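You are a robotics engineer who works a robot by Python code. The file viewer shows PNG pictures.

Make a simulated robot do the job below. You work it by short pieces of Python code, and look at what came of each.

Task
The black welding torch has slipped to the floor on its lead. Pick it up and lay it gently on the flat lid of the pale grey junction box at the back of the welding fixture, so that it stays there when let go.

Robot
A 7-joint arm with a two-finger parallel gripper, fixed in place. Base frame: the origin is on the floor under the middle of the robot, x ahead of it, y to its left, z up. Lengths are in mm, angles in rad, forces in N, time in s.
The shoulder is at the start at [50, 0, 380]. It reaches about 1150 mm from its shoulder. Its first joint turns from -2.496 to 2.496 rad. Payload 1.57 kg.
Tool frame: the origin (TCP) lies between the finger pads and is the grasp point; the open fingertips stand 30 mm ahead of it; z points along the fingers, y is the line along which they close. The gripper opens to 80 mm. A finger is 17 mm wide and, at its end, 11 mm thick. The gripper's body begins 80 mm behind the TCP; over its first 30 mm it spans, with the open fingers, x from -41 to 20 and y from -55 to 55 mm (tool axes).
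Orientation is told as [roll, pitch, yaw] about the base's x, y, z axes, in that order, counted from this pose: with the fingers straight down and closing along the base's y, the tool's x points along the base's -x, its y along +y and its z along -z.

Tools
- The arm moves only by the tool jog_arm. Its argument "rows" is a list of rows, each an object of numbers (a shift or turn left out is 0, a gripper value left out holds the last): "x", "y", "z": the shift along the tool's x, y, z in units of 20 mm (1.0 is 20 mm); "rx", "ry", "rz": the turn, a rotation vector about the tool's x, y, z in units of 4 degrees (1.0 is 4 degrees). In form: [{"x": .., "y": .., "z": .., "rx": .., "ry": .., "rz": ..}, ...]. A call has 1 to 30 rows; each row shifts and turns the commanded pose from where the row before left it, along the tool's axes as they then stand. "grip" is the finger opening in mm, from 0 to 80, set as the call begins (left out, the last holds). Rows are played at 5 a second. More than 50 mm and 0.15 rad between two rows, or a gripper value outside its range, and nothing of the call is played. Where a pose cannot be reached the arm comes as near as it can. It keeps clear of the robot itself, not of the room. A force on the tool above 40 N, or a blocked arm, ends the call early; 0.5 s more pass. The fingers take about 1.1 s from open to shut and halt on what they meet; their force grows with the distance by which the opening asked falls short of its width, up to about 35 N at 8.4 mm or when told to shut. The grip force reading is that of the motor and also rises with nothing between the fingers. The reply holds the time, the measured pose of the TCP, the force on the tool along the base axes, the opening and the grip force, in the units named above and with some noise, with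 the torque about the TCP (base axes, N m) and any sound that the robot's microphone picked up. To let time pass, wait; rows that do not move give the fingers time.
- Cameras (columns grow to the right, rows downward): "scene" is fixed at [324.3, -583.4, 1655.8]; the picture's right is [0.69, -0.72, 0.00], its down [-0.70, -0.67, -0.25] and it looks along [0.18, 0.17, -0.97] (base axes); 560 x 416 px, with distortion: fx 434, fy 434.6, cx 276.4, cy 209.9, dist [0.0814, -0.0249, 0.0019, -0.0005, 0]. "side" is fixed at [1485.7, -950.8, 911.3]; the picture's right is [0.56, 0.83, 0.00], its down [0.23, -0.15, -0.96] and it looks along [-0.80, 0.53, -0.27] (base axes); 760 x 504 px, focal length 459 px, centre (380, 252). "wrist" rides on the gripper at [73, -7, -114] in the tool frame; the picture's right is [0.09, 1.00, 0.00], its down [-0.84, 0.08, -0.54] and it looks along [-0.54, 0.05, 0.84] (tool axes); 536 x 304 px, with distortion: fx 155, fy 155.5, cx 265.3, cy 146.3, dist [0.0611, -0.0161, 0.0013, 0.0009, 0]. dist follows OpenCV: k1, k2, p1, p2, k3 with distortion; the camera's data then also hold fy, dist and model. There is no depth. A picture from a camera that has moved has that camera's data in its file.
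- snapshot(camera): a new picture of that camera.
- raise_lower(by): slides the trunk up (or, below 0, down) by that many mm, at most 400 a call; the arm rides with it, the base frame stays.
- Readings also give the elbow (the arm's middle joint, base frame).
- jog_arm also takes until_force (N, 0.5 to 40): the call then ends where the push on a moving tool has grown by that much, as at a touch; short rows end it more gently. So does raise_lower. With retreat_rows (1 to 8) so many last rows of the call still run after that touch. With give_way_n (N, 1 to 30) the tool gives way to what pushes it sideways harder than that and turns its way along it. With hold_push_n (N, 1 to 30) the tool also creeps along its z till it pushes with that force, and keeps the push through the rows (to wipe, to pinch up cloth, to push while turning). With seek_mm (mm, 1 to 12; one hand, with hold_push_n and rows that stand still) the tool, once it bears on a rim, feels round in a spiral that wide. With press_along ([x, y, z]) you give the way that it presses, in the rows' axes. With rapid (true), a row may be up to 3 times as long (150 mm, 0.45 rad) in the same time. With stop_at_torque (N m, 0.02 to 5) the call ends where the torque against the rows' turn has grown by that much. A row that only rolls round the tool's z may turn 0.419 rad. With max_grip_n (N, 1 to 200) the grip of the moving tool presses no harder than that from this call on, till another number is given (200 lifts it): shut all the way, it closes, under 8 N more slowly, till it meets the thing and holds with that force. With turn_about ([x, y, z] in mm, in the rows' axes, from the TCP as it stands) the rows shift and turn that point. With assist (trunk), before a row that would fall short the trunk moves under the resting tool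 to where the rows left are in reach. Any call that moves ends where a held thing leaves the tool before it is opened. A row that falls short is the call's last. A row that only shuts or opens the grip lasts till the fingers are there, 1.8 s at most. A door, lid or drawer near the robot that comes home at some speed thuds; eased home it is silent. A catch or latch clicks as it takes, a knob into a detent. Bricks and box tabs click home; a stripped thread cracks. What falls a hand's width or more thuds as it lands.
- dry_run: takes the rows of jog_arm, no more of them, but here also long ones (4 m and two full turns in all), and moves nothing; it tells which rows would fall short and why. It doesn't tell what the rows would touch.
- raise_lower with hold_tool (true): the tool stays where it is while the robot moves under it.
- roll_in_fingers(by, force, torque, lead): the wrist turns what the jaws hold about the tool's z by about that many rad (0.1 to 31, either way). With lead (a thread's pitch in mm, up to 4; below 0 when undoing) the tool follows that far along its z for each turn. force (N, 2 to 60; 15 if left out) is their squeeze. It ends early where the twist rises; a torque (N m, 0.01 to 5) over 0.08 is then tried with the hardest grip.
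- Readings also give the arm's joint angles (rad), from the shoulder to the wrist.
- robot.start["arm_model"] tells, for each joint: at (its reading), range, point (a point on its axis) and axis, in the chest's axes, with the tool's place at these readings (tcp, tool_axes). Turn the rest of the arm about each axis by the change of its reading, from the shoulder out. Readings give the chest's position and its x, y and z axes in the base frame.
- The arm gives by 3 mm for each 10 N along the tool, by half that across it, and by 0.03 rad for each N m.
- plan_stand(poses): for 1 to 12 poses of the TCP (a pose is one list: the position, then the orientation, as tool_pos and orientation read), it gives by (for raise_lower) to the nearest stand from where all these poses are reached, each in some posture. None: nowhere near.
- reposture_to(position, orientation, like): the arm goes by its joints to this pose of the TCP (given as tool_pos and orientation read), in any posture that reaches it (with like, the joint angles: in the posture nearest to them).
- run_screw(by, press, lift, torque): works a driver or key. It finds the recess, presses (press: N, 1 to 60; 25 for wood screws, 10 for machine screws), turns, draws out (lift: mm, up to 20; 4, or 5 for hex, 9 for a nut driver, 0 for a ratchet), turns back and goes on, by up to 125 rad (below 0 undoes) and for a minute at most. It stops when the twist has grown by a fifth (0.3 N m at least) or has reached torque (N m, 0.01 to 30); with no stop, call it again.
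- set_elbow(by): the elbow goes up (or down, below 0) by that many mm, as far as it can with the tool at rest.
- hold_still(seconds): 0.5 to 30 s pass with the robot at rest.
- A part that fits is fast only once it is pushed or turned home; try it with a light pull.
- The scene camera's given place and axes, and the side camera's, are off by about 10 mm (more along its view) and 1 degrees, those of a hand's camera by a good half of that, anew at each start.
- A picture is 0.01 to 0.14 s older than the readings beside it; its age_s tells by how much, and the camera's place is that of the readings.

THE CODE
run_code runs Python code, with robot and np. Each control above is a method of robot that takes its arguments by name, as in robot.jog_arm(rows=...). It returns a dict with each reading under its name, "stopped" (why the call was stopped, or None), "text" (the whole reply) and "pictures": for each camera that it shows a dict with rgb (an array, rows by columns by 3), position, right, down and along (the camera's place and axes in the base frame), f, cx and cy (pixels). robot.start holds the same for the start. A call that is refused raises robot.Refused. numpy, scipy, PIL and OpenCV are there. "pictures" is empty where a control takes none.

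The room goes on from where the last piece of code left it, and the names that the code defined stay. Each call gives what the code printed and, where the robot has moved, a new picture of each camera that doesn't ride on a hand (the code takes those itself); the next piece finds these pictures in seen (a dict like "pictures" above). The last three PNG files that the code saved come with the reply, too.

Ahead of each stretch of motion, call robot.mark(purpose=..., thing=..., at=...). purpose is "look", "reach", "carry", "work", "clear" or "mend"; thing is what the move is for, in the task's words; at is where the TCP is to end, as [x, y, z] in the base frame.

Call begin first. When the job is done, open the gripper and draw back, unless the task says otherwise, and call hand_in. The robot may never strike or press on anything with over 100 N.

Request:
begin()

```text
The code runs in /workdir/runs/start0.
time: 0.0
tool_pos: [526.5, 97.5, 736.5]
orientation: [-0.004, 0.003, 0.001]
contact_force: [0.4, 0.8, 0.3]
moment: [-0.03, 0.0, 0.04]
gripper_width: 79.9
gripper_force: 0.1
joint angles: [-0.106, 0.122, -0.045, 0.185, 0.096, 0.677, 0.182]
elbow: [293.8, 55.2, 964.1]
trunk travel left (down, up): [-100.0, 110.0]
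chest position: [-0.3, 0.1, 464.9]
chest axes: [[1.0, 0.0, -0.0015], [0.0, 1.0, -0.0014], [0.0015, 0.0014, 1.0]]
at 0 s; pictures: scene, side
```

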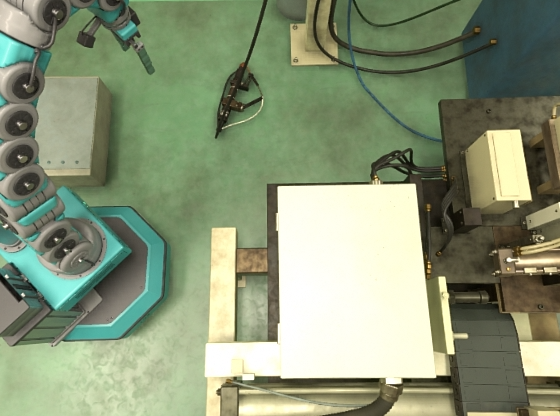

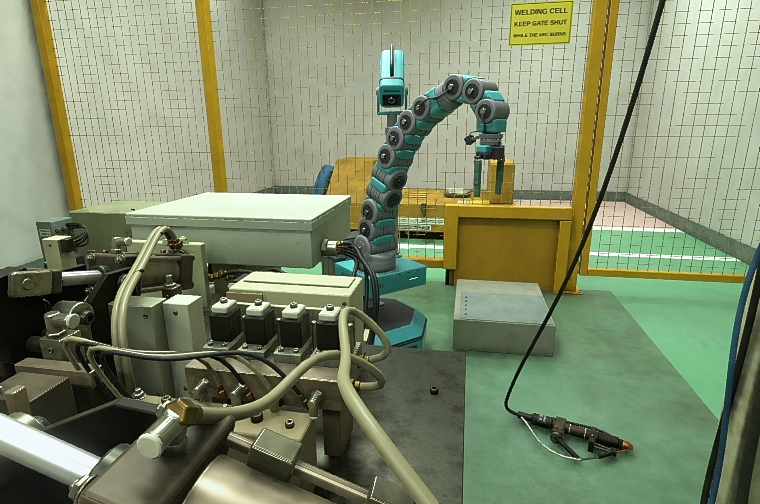

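```python
import cv2, pprint
from PIL import Image
st=robot.start
pprint.pprint({k:v for k,v in st.items() if k!='pictures'})
P={c:robot.snapshot(camera=c) for c in ['scene','side','wrist']}
print(P['wrist'].keys())
P={c:P[c]['pictures'][c] for c in P}
for c in P: print(c,{k:v for k,v in P[c].items() if k!='rgb'})
def crop(p,box,s,name):
    im=Image.fromarray(p['rgb']).crop(box); im=im.resize((im.width*s,im.height*s),Image.BICUBIC); im.save(name)
crop(P['scene'],(190,30,300,150),8,'a.png')
crop(P['side'],(480,370,660,490),6,'b.png')
crop(P['wrist'],(0,0,536,304),2,'c.png')
```

```text
{'arm_model': {'at': [-0.10629,
                      0.12217,
                      -0.04608,
                      0.18553,
                      0.09634,
                      0.67649,
                      0.18221],
               'axis': [[0.0015, 0.0014, -1.0],
                        [-0.3182, 2.9831, 0.0037],
                        [1.8578, 0.1991, -0.7133],
                        [-0.553, 3.9471, -0.3388],
                        [0.8809, 0.1616, 0.4448],
                        [-0.5434, 2.9504, 0.0042],
                        [0.0019, 0.0018, -1.0]],
               'point': [[49.4, -0.5, -84.7],
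                         [75.1, 1.9, 141.7],
                         [125.8, 10.5, 276.1],
                         [290.8, 52.9, 500.5],
                         [354.2, 64.5, 532.5],
                         [523.4, 95.7, 489.2],
                         [523.5, 95.8, 429.2]],
               'range': [[-2.46091, 2.46091],
                         [-0.41888, 0.64577],
                         [-0.62832, 0.62832],
                         [-0.29671, 0.64577],
                         [-2.86234, 2.86234],
                         [-0.68068, 0.68068],
                         [-3.00197, 3.00197]],
               'slides': [False, False, False, False, False, False, False],
               'tcp': [523.8, 96.1, 274.2],
               'tool_axes': [[-1.0, 0.0, -0.0019],
                             [0.0, 1.0, 0.0018],
                             [0.0019, 0.0018, -1.0]]},
 'chest axes': [[1.0, 0.0, -0.0015],
                [0.0, 1.0, -0.0014],
                [0.0015, 0.0014, 1.0]],
 'chest position': [-0.3, 0.1, 464.9],
 'contact_force': [0.4, 0.8, 0.3],
 'elbow': [293.8, 55.2, 964.1],
 'gripper_force': 0.1,
 'gripper_width': 79.9,
 'joint angles': [-0.106, 0.122, -0.045, 0.185, 0.096, 0.677, 0.182],
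 'moment': [-0.03, 0.0, 0.04],
 'orientation': [-0.004, 0.003, 0.001],
 'stopped': None,
 'text': 'time: 0.0\n'
         'tool_pos: [526.5, 97.5, 736.5]\n'
         'orientation: [-0.004, 0.003, 0.001]\n'
         'contact_force: [0.4, 0.8, 0.3]\n'
         'moment: [-0.03, 0.0, 0.04]\n'
         'gripper_width: 79.9\n'
         'gripper_force: 0.1\n'
         'joint angles: [-0.106, 0.122, -0.045, 0.185, 0.096, 0.677, 0.182]\n'
         'elbow: [293.8, 55.2, 964.1]\n'
         'trunk travel left (down, up): [-100.0, 110.0]\n'
         'chest position: [-0.3, 0.1, 464.9]\n'
         'chest axes: [[1.0, 0.0, -0.0015], [0.0, 1.0, -0.0014], [0.0015, '
         '0.0014, 1.0]]',
 'time': 0.0,
 'tool_pos': [526.5, 97.5, 736.5],
 'trunk travel left (down, up)': [-100.0, 110.0]}
dict_keys(['stopped', 'text', 'taken', 'pictures'])
scene {'position': array([ 324.3, -583.4, 1655.8]), 'right': array([ 0.6945, -0.7195,  0.    ]), 'down': array([-0.697 , -0.6727, -0.2481]), 'along': array([ 0.1785,  0.1723, -0.9687]), 'f': 434.0, 'cx': 276.4, 'cy': 209.9, 'fy': 434.6, 'dist': array([ 0.0814, -0.0249,  0.0019, -0.0005,  0.    ]), 'model': 'radial', 'age_s': 0.059}
side {'position': array([1485.7, -950.8,  911.3]), 'right': array([0.5553, 0.8317, 0.    ]), 'down': array([ 0.2275, -0.1519, -0.9619]), 'along': array([-0.8   ,  0.5341, -0.2735]), 'f': 458.7, 'cx': 380.0, 'cy': 252.0, 'age_s': 0.099}
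wrist {'position': array([453.5,  91.2, 850.4]), 'right': array([-0.092 ,  0.9958, -0.0015]), 'down': array([0.8371, 0.0781, 0.5414]), 'along': array([ 0.5392,  0.0485, -0.8408]), 'f': 155.0, 'cx': 265.3, 'cy': 146.3, 'fy': 155.5, 'dist': array([ 0.0611, -0.0161,  0.0013,  0.0009,  0.    ]), 'model': 'radial', 'age_s': 0.03}
at 0 s; pictures: a.png, b.png, c.png
```

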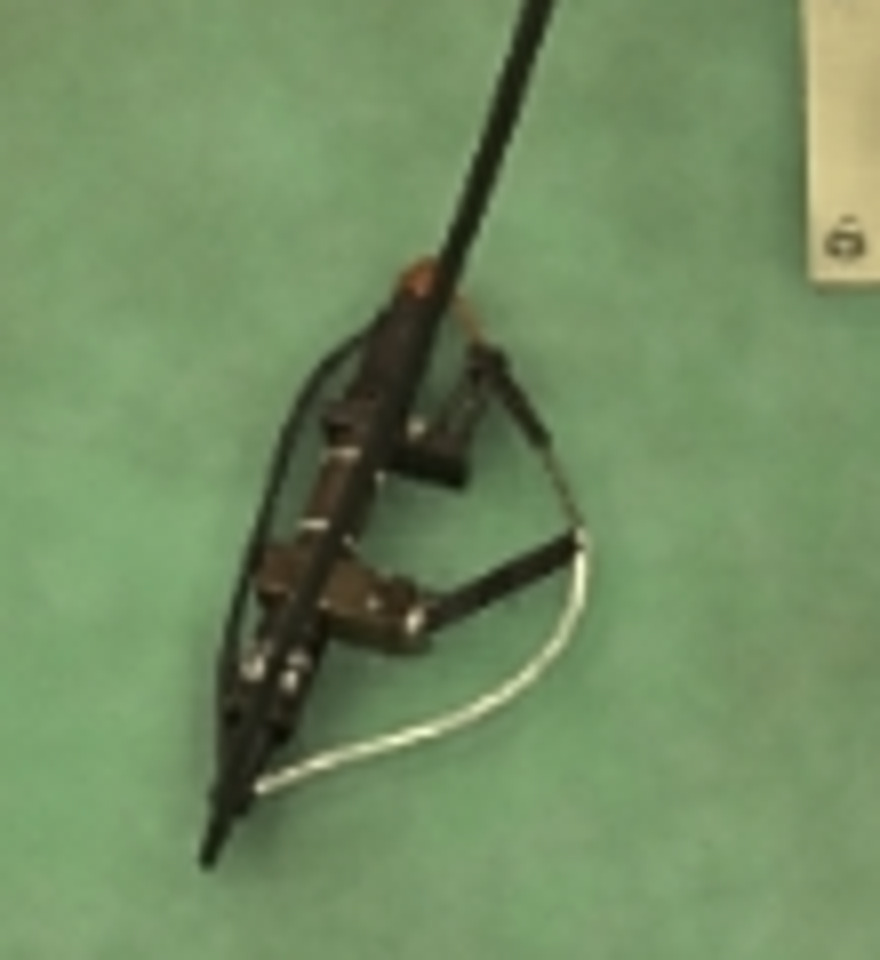

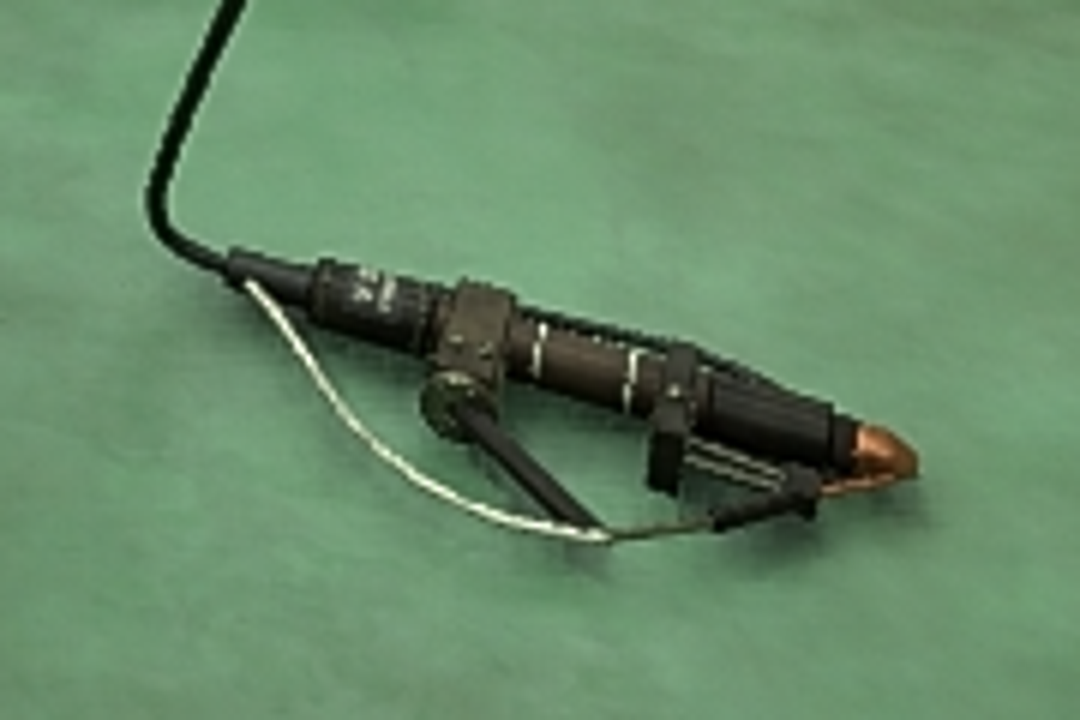

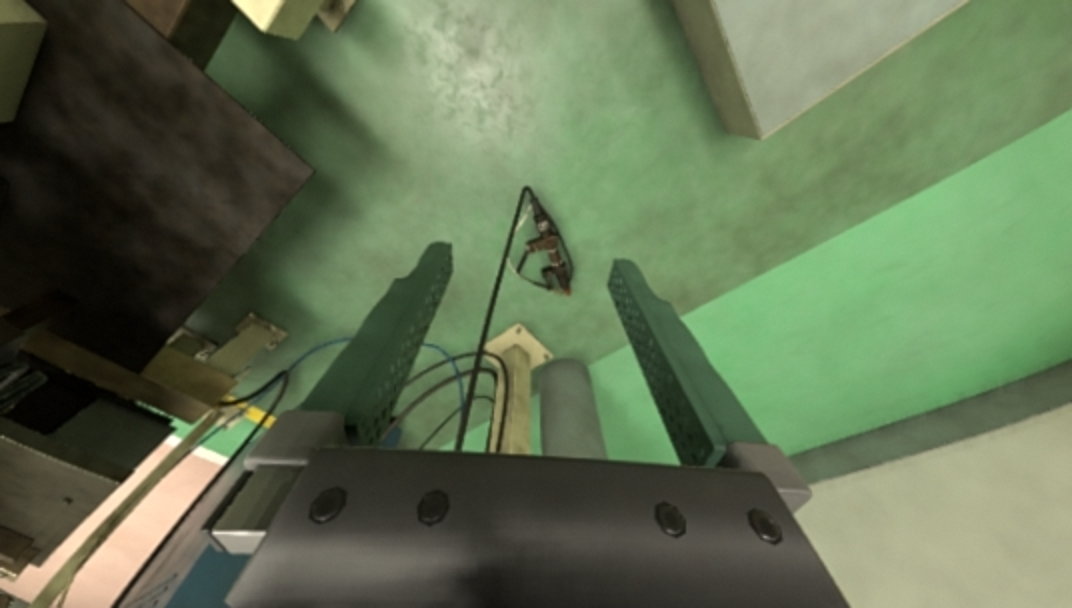

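```python
def ray(p,uv):
    K=np.array([[p['f'],0,p['cx']],[0,p.get('fy',p['f']),p['cy']],[0,0,1.]])
    d=np.array(p.get('dist',np.zeros(5)),float)
    n=cv2.undistortPointsIter(np.array([[uv]],float),K,d,None,None,(3,100,1e-9))[0,0]
    r=n[0]*p['right']+n[1]*p['down']+p['along']
    return np.array(p['position'],float), r/np.linalg.norm(r)
def proj(p,X):
    X=np.atleast_2d(np.array(X,float))-p['position']
    c=np.stack([X@p['right'],X@p['down'],X@p['along']],1)
    K=np.array([[p['f'],0,p['cx']],[0,p.get('fy',p['f']),p['cy']],[0,0,1.]])
    d=np.array(p.get('dist',np.zeros(5)),float)
    return cv2.projectPoints(c,np.zeros(3),np.zeros(3),K,d)[0][:,0]
def onz(p,uv,z):
    o,r=ray(p,uv); return o+r*(z-o[2])/r[2]
def tri(*obs):
    A=np.zeros((3,3));b=np.zeros(3);R=[]
    for p,uv in obs:
        o,r=ray(p,uv);M=np.eye(3)-np.outer(r,r);A+=M;b+=M@o;R.append((o,M))
    X=np.linalg.solve(A,b)
    return X.round(1),[round(float(np.linalg.norm(M@(X-o))),1) for o,M in R]
np.set_printoptions(suppress=True,precision=2)
S,D,W=P['scene'],P['side'],P['wrist']
a=lambda x,y:(190+x/8-.5,30+y/8-.5)
b=lambda x,y:(480+x/6-.5,370+y/6-.5)
for n,u,v in [('tip',a(430,255),b(918,465)),('ring1',a(343,453),b(634,365)),('ring2',a(313,524),b(540,337)),('rear',a(235,805),b(235,267)),('wire',a(582,535),b(610,538)),('bend',a(205,865),b(155,200))]:
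    print(n,tri((S,u),(D,v)),onz(S,u,25),onz(D,v,25))
crop(W,(230,70,320,170),9,'c.png')
crop(S,(250,140,480,416),4,'a.png')
crop(D,(90,160,420,340),4,'b.png')
```

```text
tip (array([980.4, 240.6,  41.4]), [6.8, 6.8]) [992.32 255.33  25.  ] [969.3  253.61  25.  ]
ring1 (array([867.7, 190.4,  45.9]), [6.7, 6.7]) [879.6 206.8  25. ] [851.67 208.7   25.  ]
ring2 (array([828.9, 172.8,  45.3]), [7.3, 7.3]) [840.31 189.2   25.  ] [812.36 189.16  25.  ]
rear (array([698.3,  98.5,  35.8]), [3.4, 3.4]) [702.9 106.2  25. ] [688.19 107.01  25.  ]
wire (array([926.2,  77.6,  37.4]), [2.7, 2.7]) [932.72  85.13  25.  ] [917.66  88.63  25.  ]
bend (array([660.4,  76.1,  62.2]), [2.2, 2.2]) [669.57  93.66  25.  ] [623.95 118.23  25.  ]
at 0 s; pictures: c.png, a.png, b.png
```

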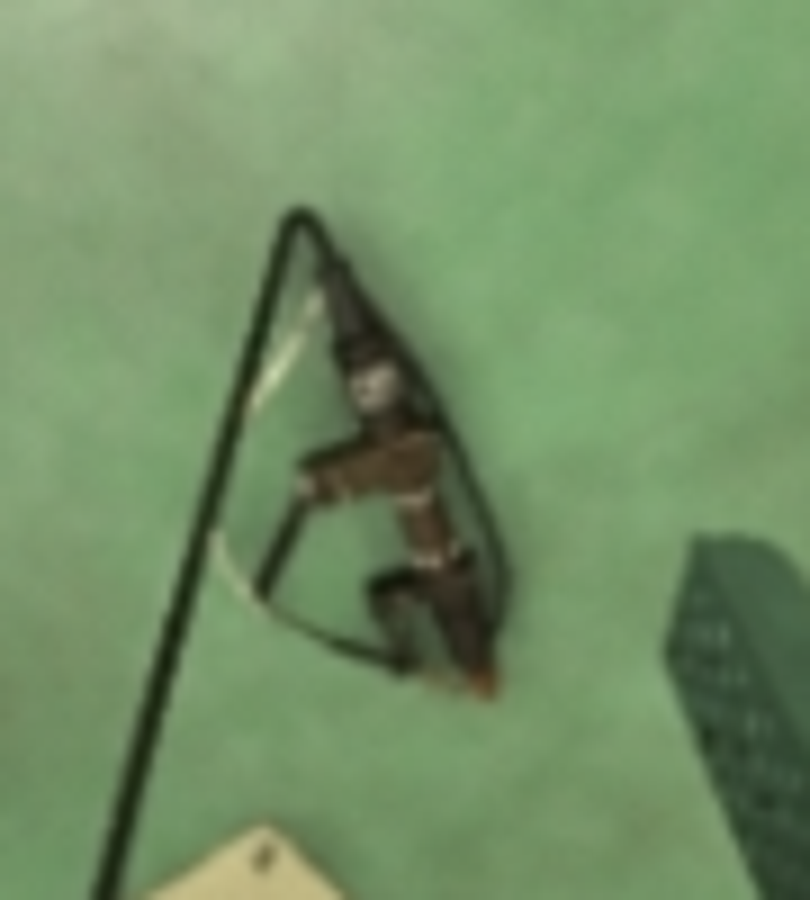

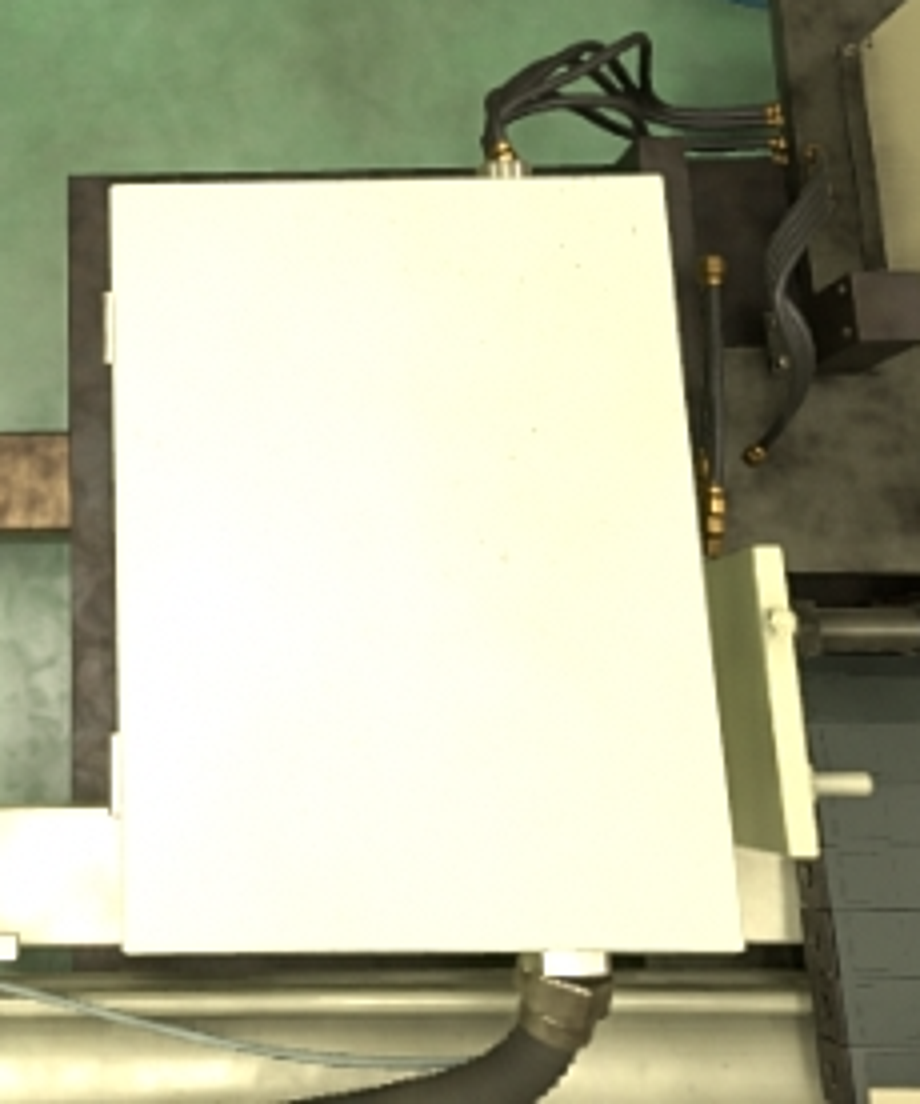

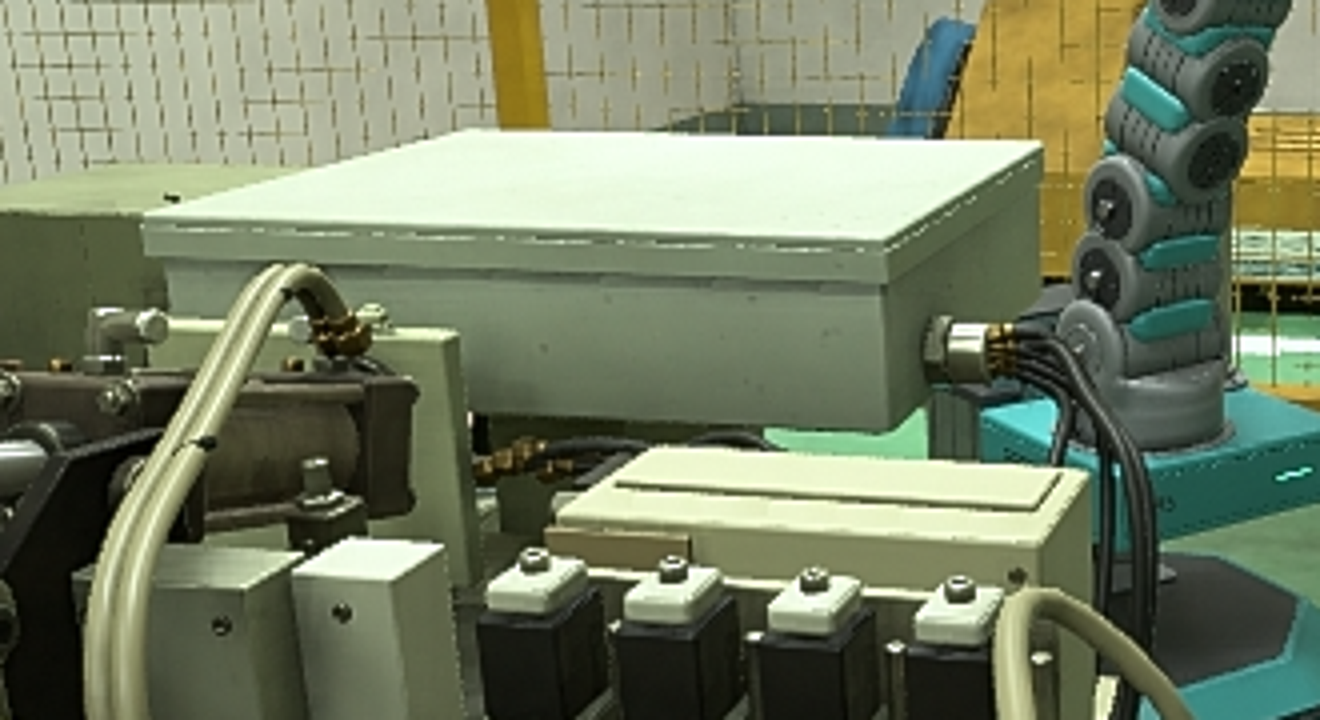

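```python
a2=lambda x,y:(250+x/4-.5,140+y/4-.5)
b2=lambda x,y:(90+x/4-.5,160+y/4-.5)
c=lambda x,y:(230+x/9-.5,70+y/9-.5)
L=[]
for u,v in [(a2(111,184),b2(1042,143)),(a2(663,177),b2(886,243)),(a2(744,950),b2(145,213)),(a2(124,952),b2(468,130))]:
    r=tri((S,u),(D,v));print(r);L.append(r[0])
L=np.array(L);print(L.mean(0))
for n,u,v,w in [('tip',a(430,255),b(918,465),c(487,698)),('ring1',a(343,453),b(634,365),c(432,562)),('ring2',a(313,524),b(540,337),c(412,498)),('rear',a(235,805),b(235,267),c(328,262)),('wire',a(582,535),b(610,538),c(262,600)),('knob',a(416,620),b(455,380),c(303,485))]:
    print(n,tri((S,u),(D,v),(W,w)),tri((D,v),(W,w)),onz(W,w,30))
# lead: planes
def plane(p,u,v):
    o,r1=ray(p,u);o,r2=ray(p,v);n=np.cross(r1,r2);return o,n/np.linalg.norm(n)
o,n=plane(S,a(535,0),a(250,770))
for uv in [(506,400),(520,368),(550,312),(580,255),(600,200),(625,125),(645,55),(662,0)]:
    oo,r=ray(D,uv); t=(o-oo)@n/(r@n); X=oo+t*r; print(uv,X,proj(W,X),proj(S,X))
crop(D,(440,0,760,504),2,'b.png')
crop(S,(0,0,560,416),2,'a.png')
```

```text
(array([ 529.9, -390.9,  742.1]), [7.9, 7.9])
(array([ 745.4, -601.7,  741.2]), [3.4, 3.4])
(array([ 467.6, -874.5,  739.1]), [1.5, 1.5])
(array([ 254.2, -664.4,  736. ]), [2.8, 2.8])
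[ 499.28 -632.88  739.6 ]
tip (array([978.1, 249.8,  32.6]), [10.3, 7.0, 6.1]) (array([972.5, 252.1,  28.9]), [2.9, 2.9]) [974.49 254.01  30.  ]
ring1 (array([866.9, 196. ,  41.6]), [6.8, 8.1, 3.8]) (array([863.4, 196.5,  39. ]), [5.1, 5.1]) [872.26 201.34  30.  ]
ring2 (array([826.7, 178.5,  39.7]), [8.9, 7.6, 4.1]) (array([822.1, 179.1,  36.1]), [3.7, 3.7]) [827.9  182.36  30.  ]
rear (array([692.5, 109.1,  24.8]), [10.7, 4.8, 8.6]) (array([685.6, 113.5,  21. ]), [1.9, 1.9]) [684.44 114.59  30.  ]
wire (array([922.1,  87.5,  25.3]), [10.5, 3.7, 8.4]) (array([915.7,  91.8,  22.1]), [0.2, 0.2]) [911.1   91.61  30.  ]
knob (array([825.5, 107.4,  41. ]), [8.5, 4.4, 6.4]) (array([820.2, 110.6,  38.2]), [1.7, 1.7]) [825.35 111.96  30.  ]
(506, 400) [664.17  70.35  75.75] [[257.36  96.25]] [[216.51 137.1 ]]
(520, 368) [718.17  53.22 219.09] [[251.15 117.73]] [[225.22 113.78]]
(550, 312) [810.35  33.27 433.52] [[239.44 166.08]] [[242.67  66.76]]
(580, 255) [884.89  16.45 609.17] [[223.7  228.88]] [[261.09  16.68]]
(600, 200) [928.45  -4.33 747.49] [[198.64 308.19]] [[277.53 -28.31]]
(625, 125) [974.43 -29.73 904.82] [[157.41 442.02]] [[301.6  -94.47]]
(645, 55) [1005.48  -51.93 1027.51] [[  792.77 -1338.34]] [[ 326.11 -161.94]]
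(662, 0) [1028.38  -66.19 1111.08] [[ 21276.66 -61052.05]] [[ 347.93 -221.8 ]]
at 0 s; pictures: b.png, a.png
```

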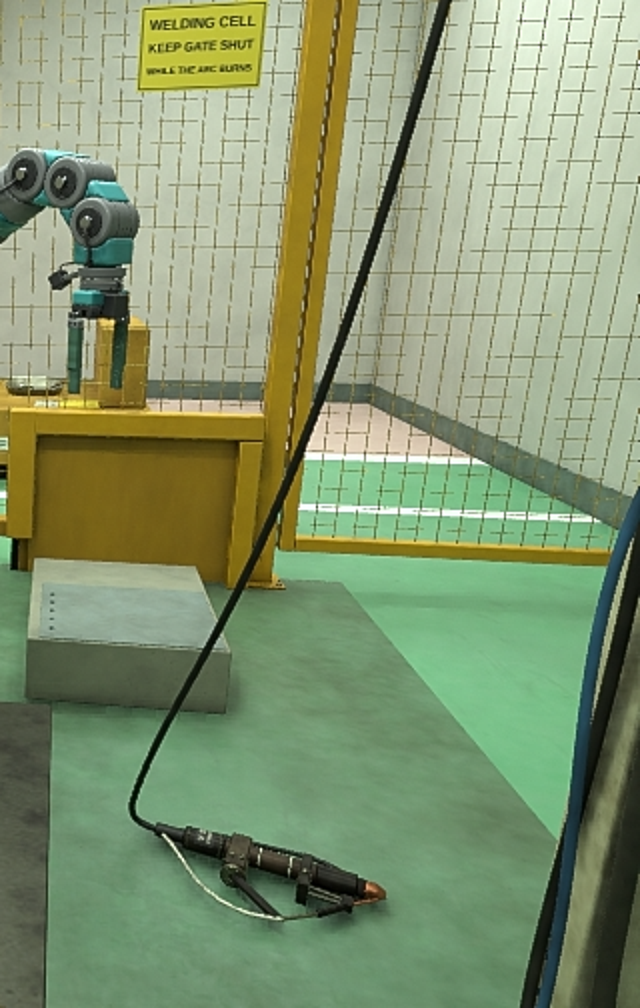

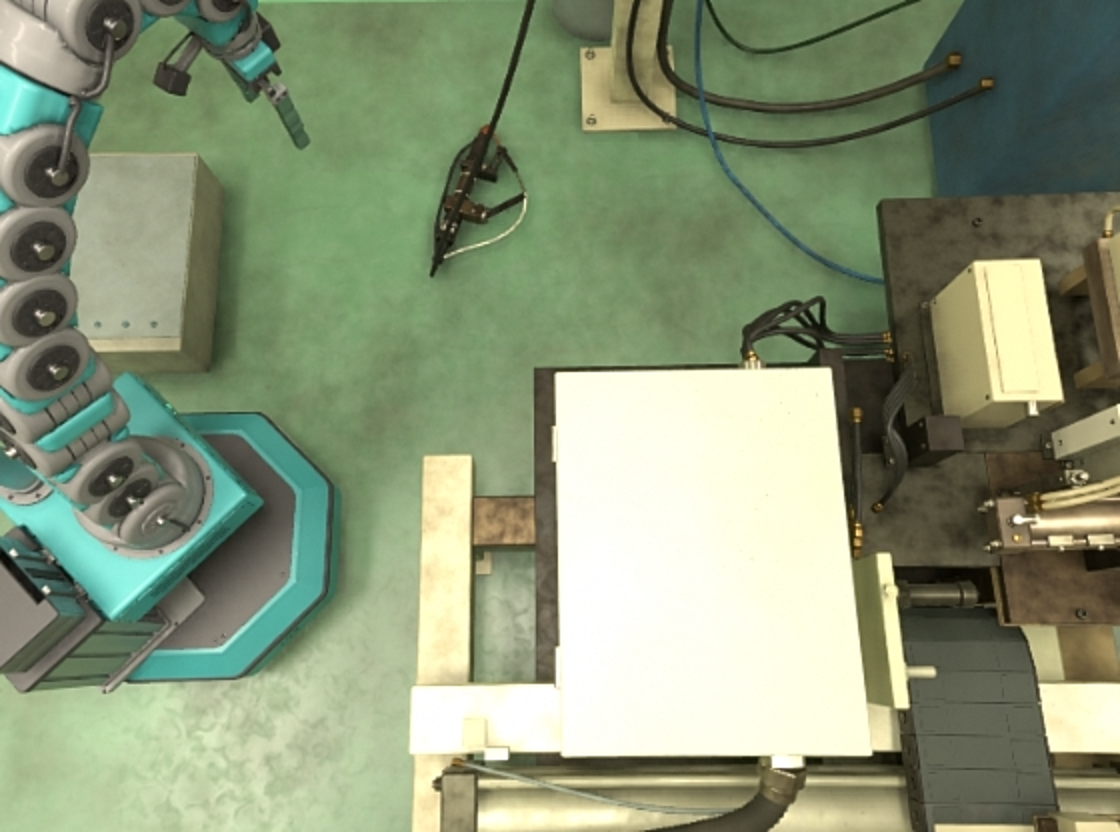

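```python
from scipy.spatial.transform import Rotation as Rot, Slerp
R0=np.diag([-1.,1,-1])
def Rof(o): return Rot.from_euler('xyz',o).as_matrix()@R0
def rows_from(p,R,poses):
    rows=[]
    for q,Q in poses:
        d=R.T@(np.array(q,float)-p)/20; w=np.degrees(Rot.from_matrix(R.T@Q).as_rotvec())/4
        rows.append(dict(x=float(d[0]),y=float(d[1]),z=float(d[2]),rx=float(w[0]),ry=float(w[1]),rz=float(w[2])))
        p=np.array(q,float);R=Q
    return rows
def ease(n,ra=.25,rb=.25):
    t=(np.arange(n)+.5)/n
    v=np.minimum(1,np.minimum(t/ra if ra else 1,(1-t)/rb if rb else 1)); v=np.sin(v*np.pi/2)
    return np.cumsum(v)/v.sum()
def line(p,R,q,Q,n,ra=.25,rb=.25):
    sl=Slerp([0,1],Rot.from_matrix([R,Q]))
    return [(p+(np.array(q)-p)*s,sl(min(s,1)).as_matrix()) for s in ease(n,ra,rb)]
def pose(r): return np.array(r['tool_pos'],float),Rof(r['orientation'])
cur=st
p,R=pose(cur)
rows=rows_from(p,R,line(p,R,[843,188,150],Rof([0,0,np.radians(26)]),20)+[([843,188,30],Rof([0,0,np.radians(26)]))])
print(robot.dry_run(rows=rows)['text'])
for yaw in [45,-45,-135]:
    print(yaw,robot.plan_stand(poses=[[843,188,30,0,0,.45],[843,188,200,0,0,.45],[500,-633,765,0,0,np.radians(yaw)],[500,-633,880,0,0,np.radians(yaw)]])['text'])
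print(robot.plan_stand(poses=[[843,188,30,0,0,.45]])['text'])
```

```text
would fall short: row 17, 18, 19, 20, 21 (row 17: the arm can't take that pose from this posture; short by 33.0 mm and 0.017 rad; no clear posture reaches the last pose from here; it does with the tool turned by [0.227, -0.471, 0.0] rad about the base axes; with assist the robot looks for a place from which the rows are in reach)
45 by: None
-45 by: None
-135 by: None
by: None
at 0 s; pictures: scene, side
```

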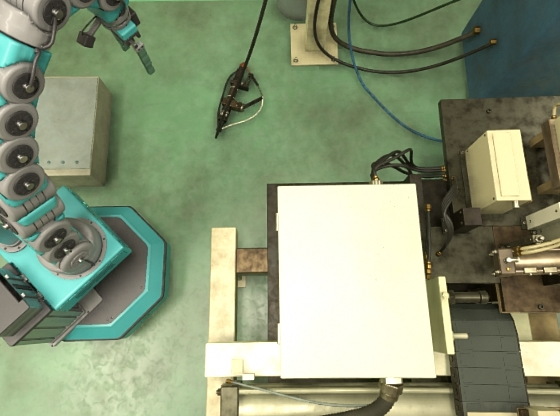

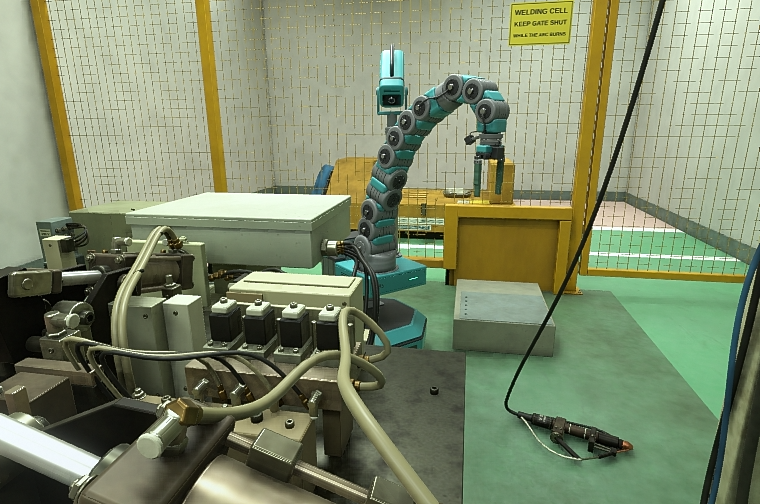

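```python
def ori(R): return Rot.from_matrix(R@R0.T).as_euler('xyz')
def ps(*poses):
    r=robot.plan_stand(poses=[list(map(float,p)) for p in poses]); return r.get('by',r['text'])
for t in [0,5,10,15,20,25,30,35,40]:
    print(t,ps([843,188,25,0,-np.radians(t),.45]), ps([815,174,25,0,-np.radians(t),.45]), ps([765,150,25,0,-np.radians(t),.45]))
print()
for t in [0,10,20,30]:
  for yaw in [45,0,-45,-90,-135]:
    print(t,yaw,ps([500,-633,765,0,-np.radians(t),np.radians(yaw)]),ps([500,-633,860,0,-np.radians(t),np.radians(yaw)]))
```

```text
0 None None 0.0
5 None -100.0 0.0
10 None -100.0 0.0
15 -100.0 0.0 0.0
20 -100.0 0.0 0.0
25 0.0 0.0 0.0
30 0.0 0.0 0.0
35 0.0 0.0 0.0
40 0.0 0.0 0.0

0 45 None None
0 0 None None
0 -45 None None
0 -90 None None
0 -135 None None
10 45 None None
10 0 None None
10 -45 None None
10 -90 None None
10 -135 None None
20 45 None None
20 0 None None
20 -45 None None
20 -90 None None
20 -135 None None
30 45 None None
30 0 None None
30 -45 100.0 None
30 -90 None None
30 -135 None None
at 0 s; pictures: scene, side
```

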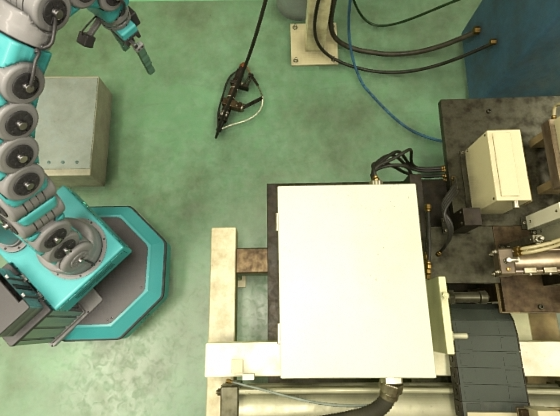

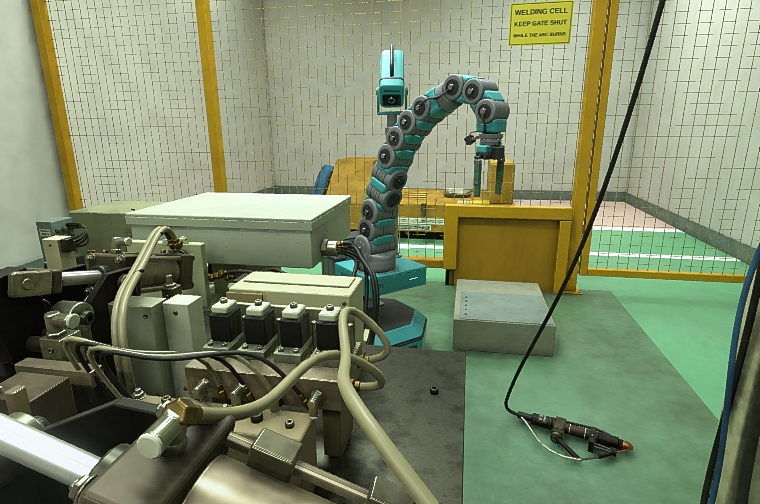

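```python
import time
t0=time.time()
C=L.mean(0); eu=np.array([.7035,-.7107,0]); ev=np.array([.7107,.7035,0])
for off in [(0,0),(0,40),(-25,30)]:
  q=C+eu*off[0]+ev*off[1]
  print('pos',q)
  for t in [25,30,35,40,45]:
    print(t,[(yaw,ps([q[0],q[1],765,0,-np.radians(t),np.radians(yaw)]),ps([q[0],q[1],815,0,-np.radians(t),np.radians(yaw)])) for yaw in [-15,-30,-52,-75,-90]])
print(time.time()-t0)
```

```text
pos [ 499.28 -632.88  739.6 ]
25 [(-15, None, None), (-30, None, None), (-52, 100.0, None), (-75, None, None), (-90, None, None)]
30 [(-15, None, None), (-30, 100.0, None), (-52, 100.0, None), (-75, 100.0, None), (-90, None, None)]
35 [(-15, 100.0, None), (-30, 100.0, 100.0), (-52, 100.0, 100.0), (-75, 100.0, 100.0), (-90, 100.0, None)]
40 [(-15, 100.0, 100.0), (-30, 100.0, 100.0), (-52, 100.0, 100.0), (-75, 100.0, 100.0), (-90, 100.0, 100.0)]
45 [(-15, 100.0, 100.0), (-30, 100.0, 100.0), (-52, 100.0, 100.0), (-75, 100.0, 100.0), (-90, 100.0, 100.0)]
pos [ 527.7  -604.74  739.6 ]
25 [(-15, None, None), (-30, None, None), (-52, 100.0, None), (-75, None, None), (-90, None, None)]
30 [(-15, 100.0, None), (-30, 100.0, None), (-52, 100.0, 100.0), (-75, 100.0, None), (-90, None, None)]
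35 [(-15, 100.0, None), (-30, 100.0, 100.0), (-52, 100.0, 100.0), (-75, 100.0, 100.0), (-90, 100.0, None)]
40 [(-15, 100.0, 100.0), (-30, 100.0, 100.0), (-52, 100.0, 100.0), (-75, 100.0, 100.0), (-90, 100.0, 100.0)]
45 [(-15, 100.0, 100.0), (-30, 100.0, 100.0), (-52, 100.0, 100.0), (-75, 100.0, 100.0), (-90, 100.0, 100.0)]
pos [ 503.01 -594.    739.6 ]
25 [(-15, 100.0, None), (-30, 100.0, None), (-52, 100.0, None), (-75, 100.0, None), (-90, 100.0, None)]
30 [(-15, 100.0, None), (-30, 100.0, 100.0), (-52, 100.0, 100.0), (-75, 100.0, 100.0), (-90, 100.0, None)]
35 [(-15, 100.0, 100.0), (-30, 100.0, 100.0), (-52, 100.0, 100.0), (-75, 100.0, 100.0), (-90, 100.0, 100.0)]
40 [(-15, 100.0, 100.0), (-30, 100.0, 100.0), (-52, 100.0, 100.0), (-75, 100.0, 100.0), (-90, 100.0, 100.0)]
45 [(-15, 100.0, 100.0), (-30, 100.0, 100.0), (-52, 100.0, 100.0), (-75, 100.0, 100.0), (-90, 100.0, 100.0)]
17.487529277801514
at 0 s; pictures: scene, side
```

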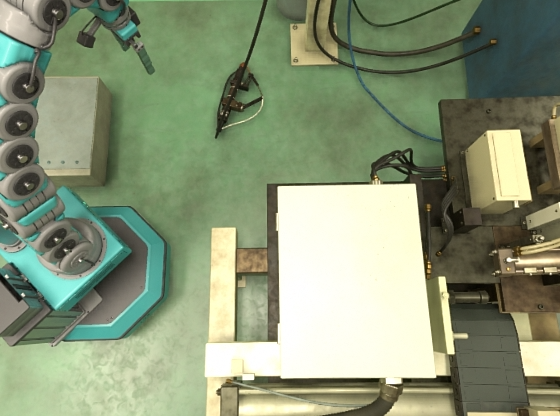

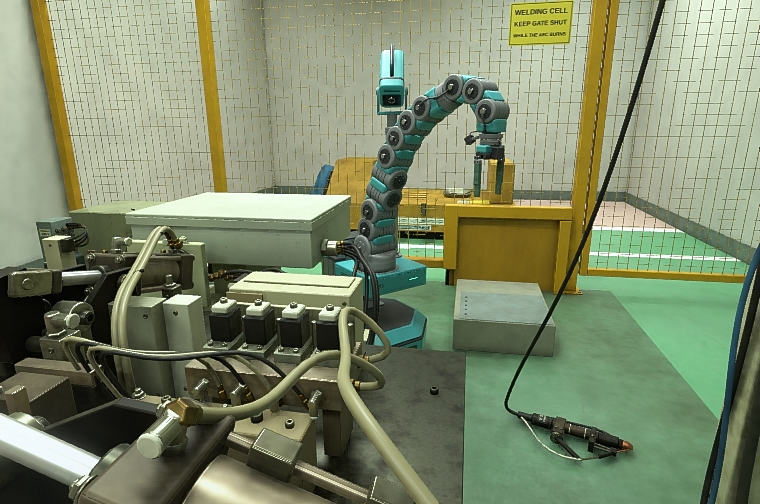

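```python
H=np.radians(26); T=np.radians(33)
ea=np.array([np.cos(H),np.sin(H),0]); ec=np.array([-np.sin(H),np.cos(H),0]); ez=np.array([0,0,1.])
G=np.array([843,190,0.])
Rg=Rof([0,-T,H]); print(Rg)
pre=G-45*ea+10*ec+150*ez
p,R=pose(cur)
path=line(p,R,pre,Rg,22)
rows=rows_from(p,R,path)
print(pre,max(np.linalg.norm([r['x'],r['y'],r['z']])*20 for r in rows))
print(robot.dry_run(rows=rows+rows_from(pre,Rg,[(G+32*ez,Rg)]))['text'])
lead=np.array([[660,76,62],[718,53,219],[810,33,433],[885,16,609],[928,-4,747],[974,-30,905]],float)
ld=np.concatenate([np.linspace(lead[i],lead[i+1],30) for i in range(5)])
for q,Q in path[8:]+[(G+32*ez,Rg)]:
    ax=np.array([q-Q[:,2]*s for s in range(80,300,10)]); cam=q+Q@[80,-7,-128]
    print(q, np.linalg.norm(ax[:,None]-ld[None],axis=2).min().round(), np.linalg.norm(cam-ld,axis=1).min().round())
```

```text
[[-0.75 -0.44  0.49]
 [-0.37  0.9   0.24]
 [-0.54 -0.   -0.84]]
[798.17 179.26 150.  ] 36.14172987845142
every row is in reach
[632.19 129.31 508.32] 258.0 337.0
[647.26 133.85 475.79] 236.0 312.0
[662.34 138.38 443.25] 214.0 287.0
[677.41 142.92 410.71] 193.0 261.0
[692.48 147.45 378.18] 172.0 235.0
[707.55 151.99 345.64] 154.0 210.0
[722.62 156.52 313.11] 137.0 184.0
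[737.69 161.06 280.57] 122.0 158.0
[752.76 165.59 248.04] 112.0 133.0
[767.22 169.95 216.82] 107.0 110.0
[779.9  173.76 189.45] 103.0 91.0
[789.77 176.73 168.15] 99.0 77.0
[796.03 178.62 154.63] 97.0 69.0
[798.17 179.26 150.  ] 96.0 67.0
[843. 190.  32.] 78.0 72.0
at 0 s; pictures: scene, side
```

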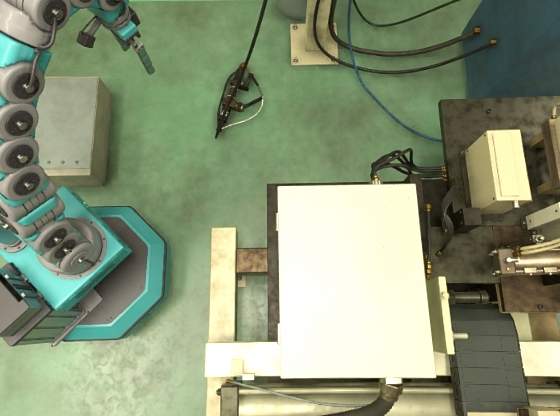

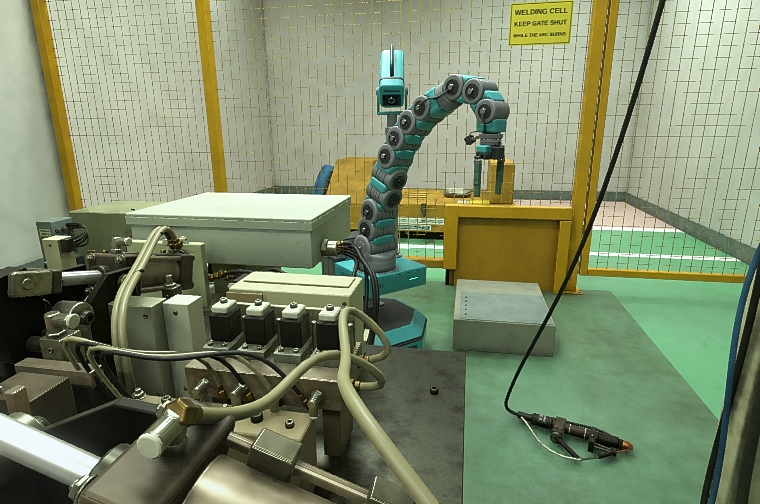

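```python
robot.mark(purpose='reach',thing='black welding torch',at=pre.tolist())
cur=robot.jog_arm(rows=rows,grip=80); print(cur['text'])
def snap(c,n=1):
    ps_=[robot.snapshot(camera=c)['pictures'][c] for i in range(n)]
    o=dict(ps_[-1]); o['rgb']=np.mean([x['rgb'] for x in ps_],0).round().astype(np.uint8); return o
W1=snap('wrist',4); D1=snap('side',4); S1=snap('scene',4)
crop(W1,(0,0,536,304),2,'c.png'); crop(W1,(190,0,340,170),6,'a.png'); crop(D1,(440,270,660,490),5,'b.png')
```

```text
time: 5.3
tool_pos: [798.7, 182.1, 152.4]
orientation: [0.001, -0.576, 0.45]
contact_force: [0.1, 0.7, 1.0]
moment: [-0.02, -0.03, -0.05]
gripper_width: 79.9
gripper_force: 0.1
joint angles: [-0.745, 0.459, 0.433, 0.225, 0.518, 0.115, -1.049]
elbow: [506.0, 109.7, 542.5]
joints allow a turn about the tool's z of: [4.189, -1.92]
trunk travel left (down, up): [-100.0, 110.0]
chest position: [1.3, 1.7, 464.0]
chest axes: [[1.0, 0.0001, -0.0029], [-0.0001, 1.0, -0.002], [0.0029, 0.002, 1.0]]
at 5 s; pictures: scene, side, c.png, a.png, b.png
```

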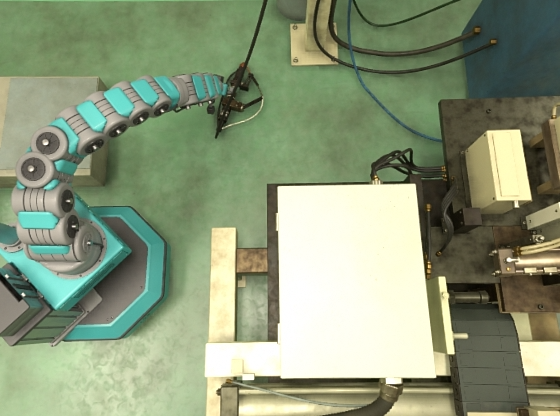

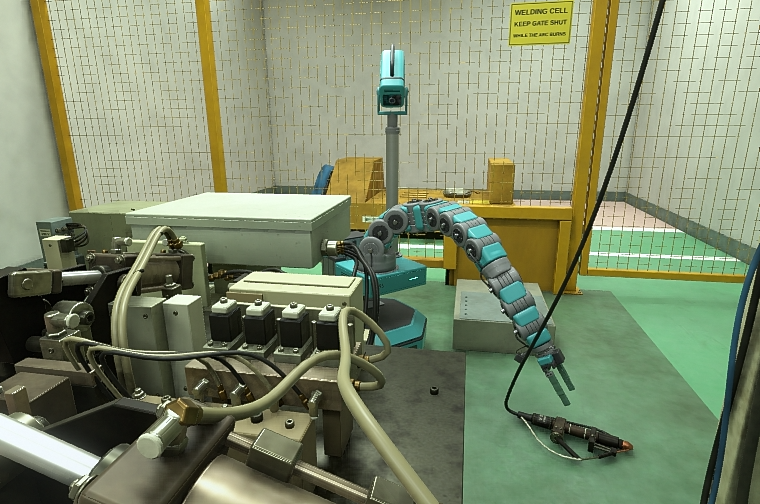

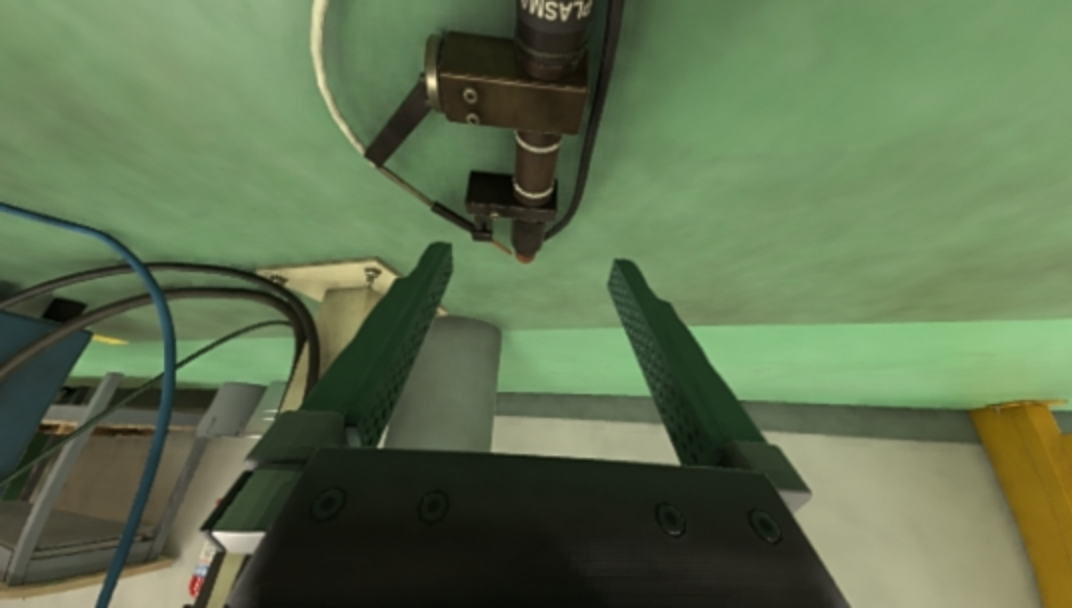

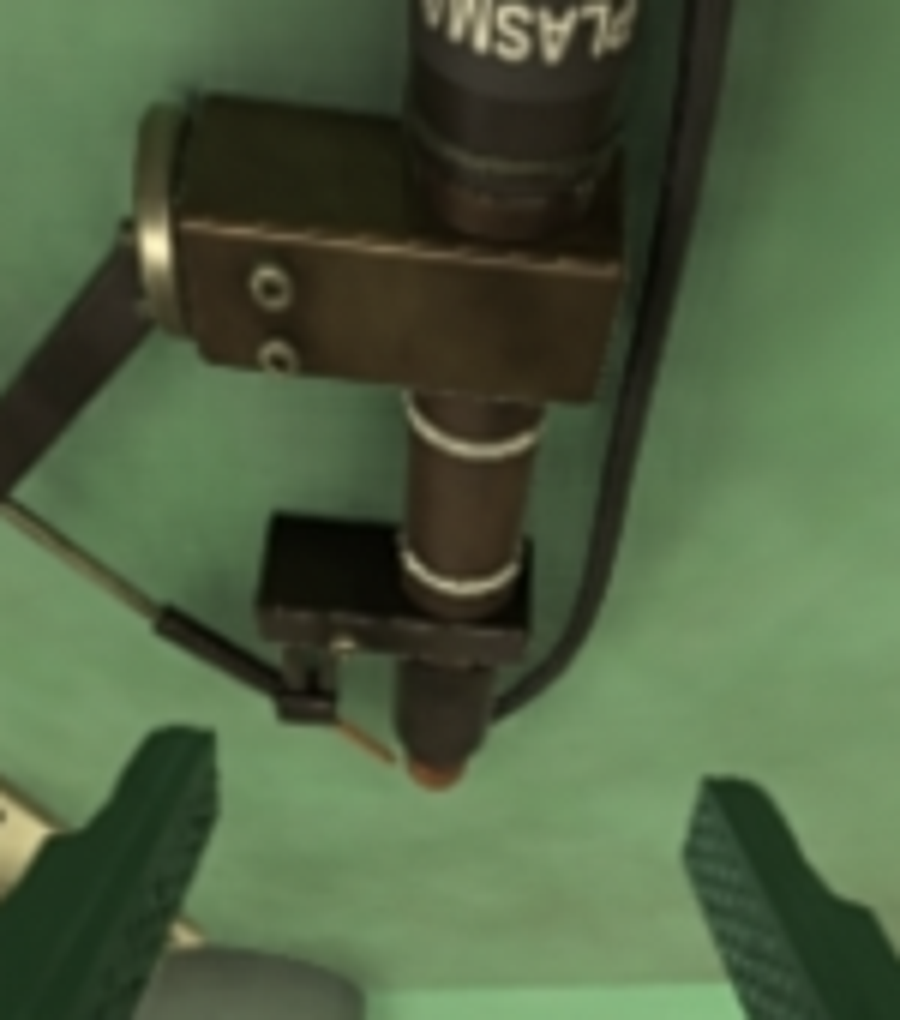

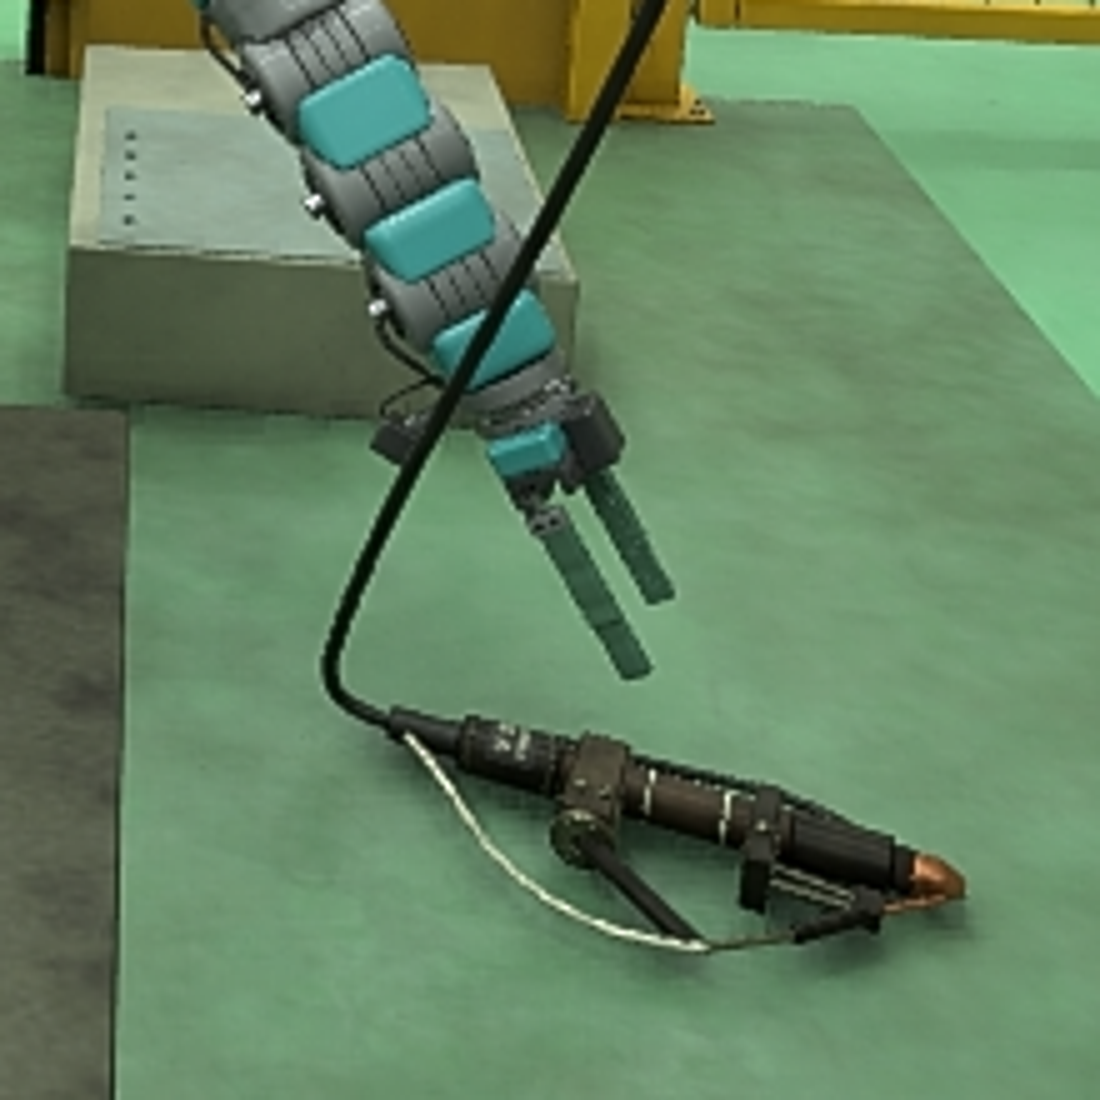

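```python
p1,R1=pose(cur); p0,Rs=pose(st)
w=lambda x,y:(190+x/6-.5,y/6-.5)
d=lambda x,y:(440+x/5-.5,270+y/5-.5)
print('wrist fingertip corners pred (6x crop):')
for y in (-40,40):
    for x in (8.5,-8.5):
        uv=proj(W1,p1+R1@[x,y,30])[0]; print(x,y,(uv[0]+.5-190)*6,(uv[1]+.5)*6)
print('side pred')
for y in (-45,45):
    uv=proj(D1,p1+R1@[0,y,30])[0]; print(y,(uv[0]+.5-440)*5,(uv[1]+.5-270)*5, 'start',proj(D,p0+Rs@[0,y,30]),proj(S,p0+Rs@[0,y,30]))
def tf(X): X=np.array(X)-G; return np.array([X@ea,X@ec,X[2]])
for n,u,v,w0 in [('ring1top',w(462,590),d(727,795),c(432,562)),('ring2top',w(476,452),d(652,772),c(412,498)),('screw1',w(270,287),d(580,785),None),('screw2',w(277,358),d(604,792),None),('screw3',w(343,645),d(762,827),None),('wire',w(3,497),d(708,948),c(262,600)),('tip',w(436,785),d(965,890),c(487,698))]:
    r=tri((W1,u),(D1,v)); print(n,r,tf(r[0]), tf(tri((W1,u),(W,w0))[0]) if w0 else '')
crop(D,(455,120,525,210),10,'a.png'); crop(S,(110,20,180,90),10,'b.png'); crop(D1,(505,395,640,470),9,'c.png')
```

```text
wrist fingertip corners pred (6x crop):
8.5 -40 229.09193189414805 714.2031838108987
-8.5 -40 233.0474249310335 805.3437145052703
8.5 40 706.5717206115618 755.718111951838
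-8.5 40 683.4991649246954 842.474403632923
side pred
-45 658.8453991515593 672.5390290880244 start [[481.81 193.35]] [[145.43  72.3 ]]
45 682.6451734437796 597.0688975143042 start [[502.7  191.01]] [[120.22  49.  ]]
ring1top (array([855.5, 205.9,  39.3]), [5.7, 5.7]) [18.21  8.81 39.3 ] [20.39  5.3  46.8 ]
ring2top (array([818.2, 187.5,  39. ]), [5.4, 5.4]) [-23.39   8.62  39.  ] [-31.6    6.62  58.2 ]
screw1 (array([805.6, 137. ,  42. ]), [6.0, 6.0]) [-56.85 -31.24  42.  ] 
screw2 (array([817.6, 142.7,  42.5]), [5.9, 5.9]) [-43.56 -31.38  42.5 ] 
screw3 (array([887.7, 188. ,  44.5]), [4.7, 4.7]) [ 39.3  -21.39  44.5 ] 
wire (array([914.5, 100.7,  19.5]), [4.2, 4.2]) [  25.12 -111.61   19.5 ] [  27.26 -116.1    18.9 ]
tip (array([968.8, 260.6,  24.7]), [5.2, 5.2]) [144.02   8.31  24.7 ] [144.09   5.49  31.3 ]
at 5 s; pictures: a.png, b.png, c.png
```

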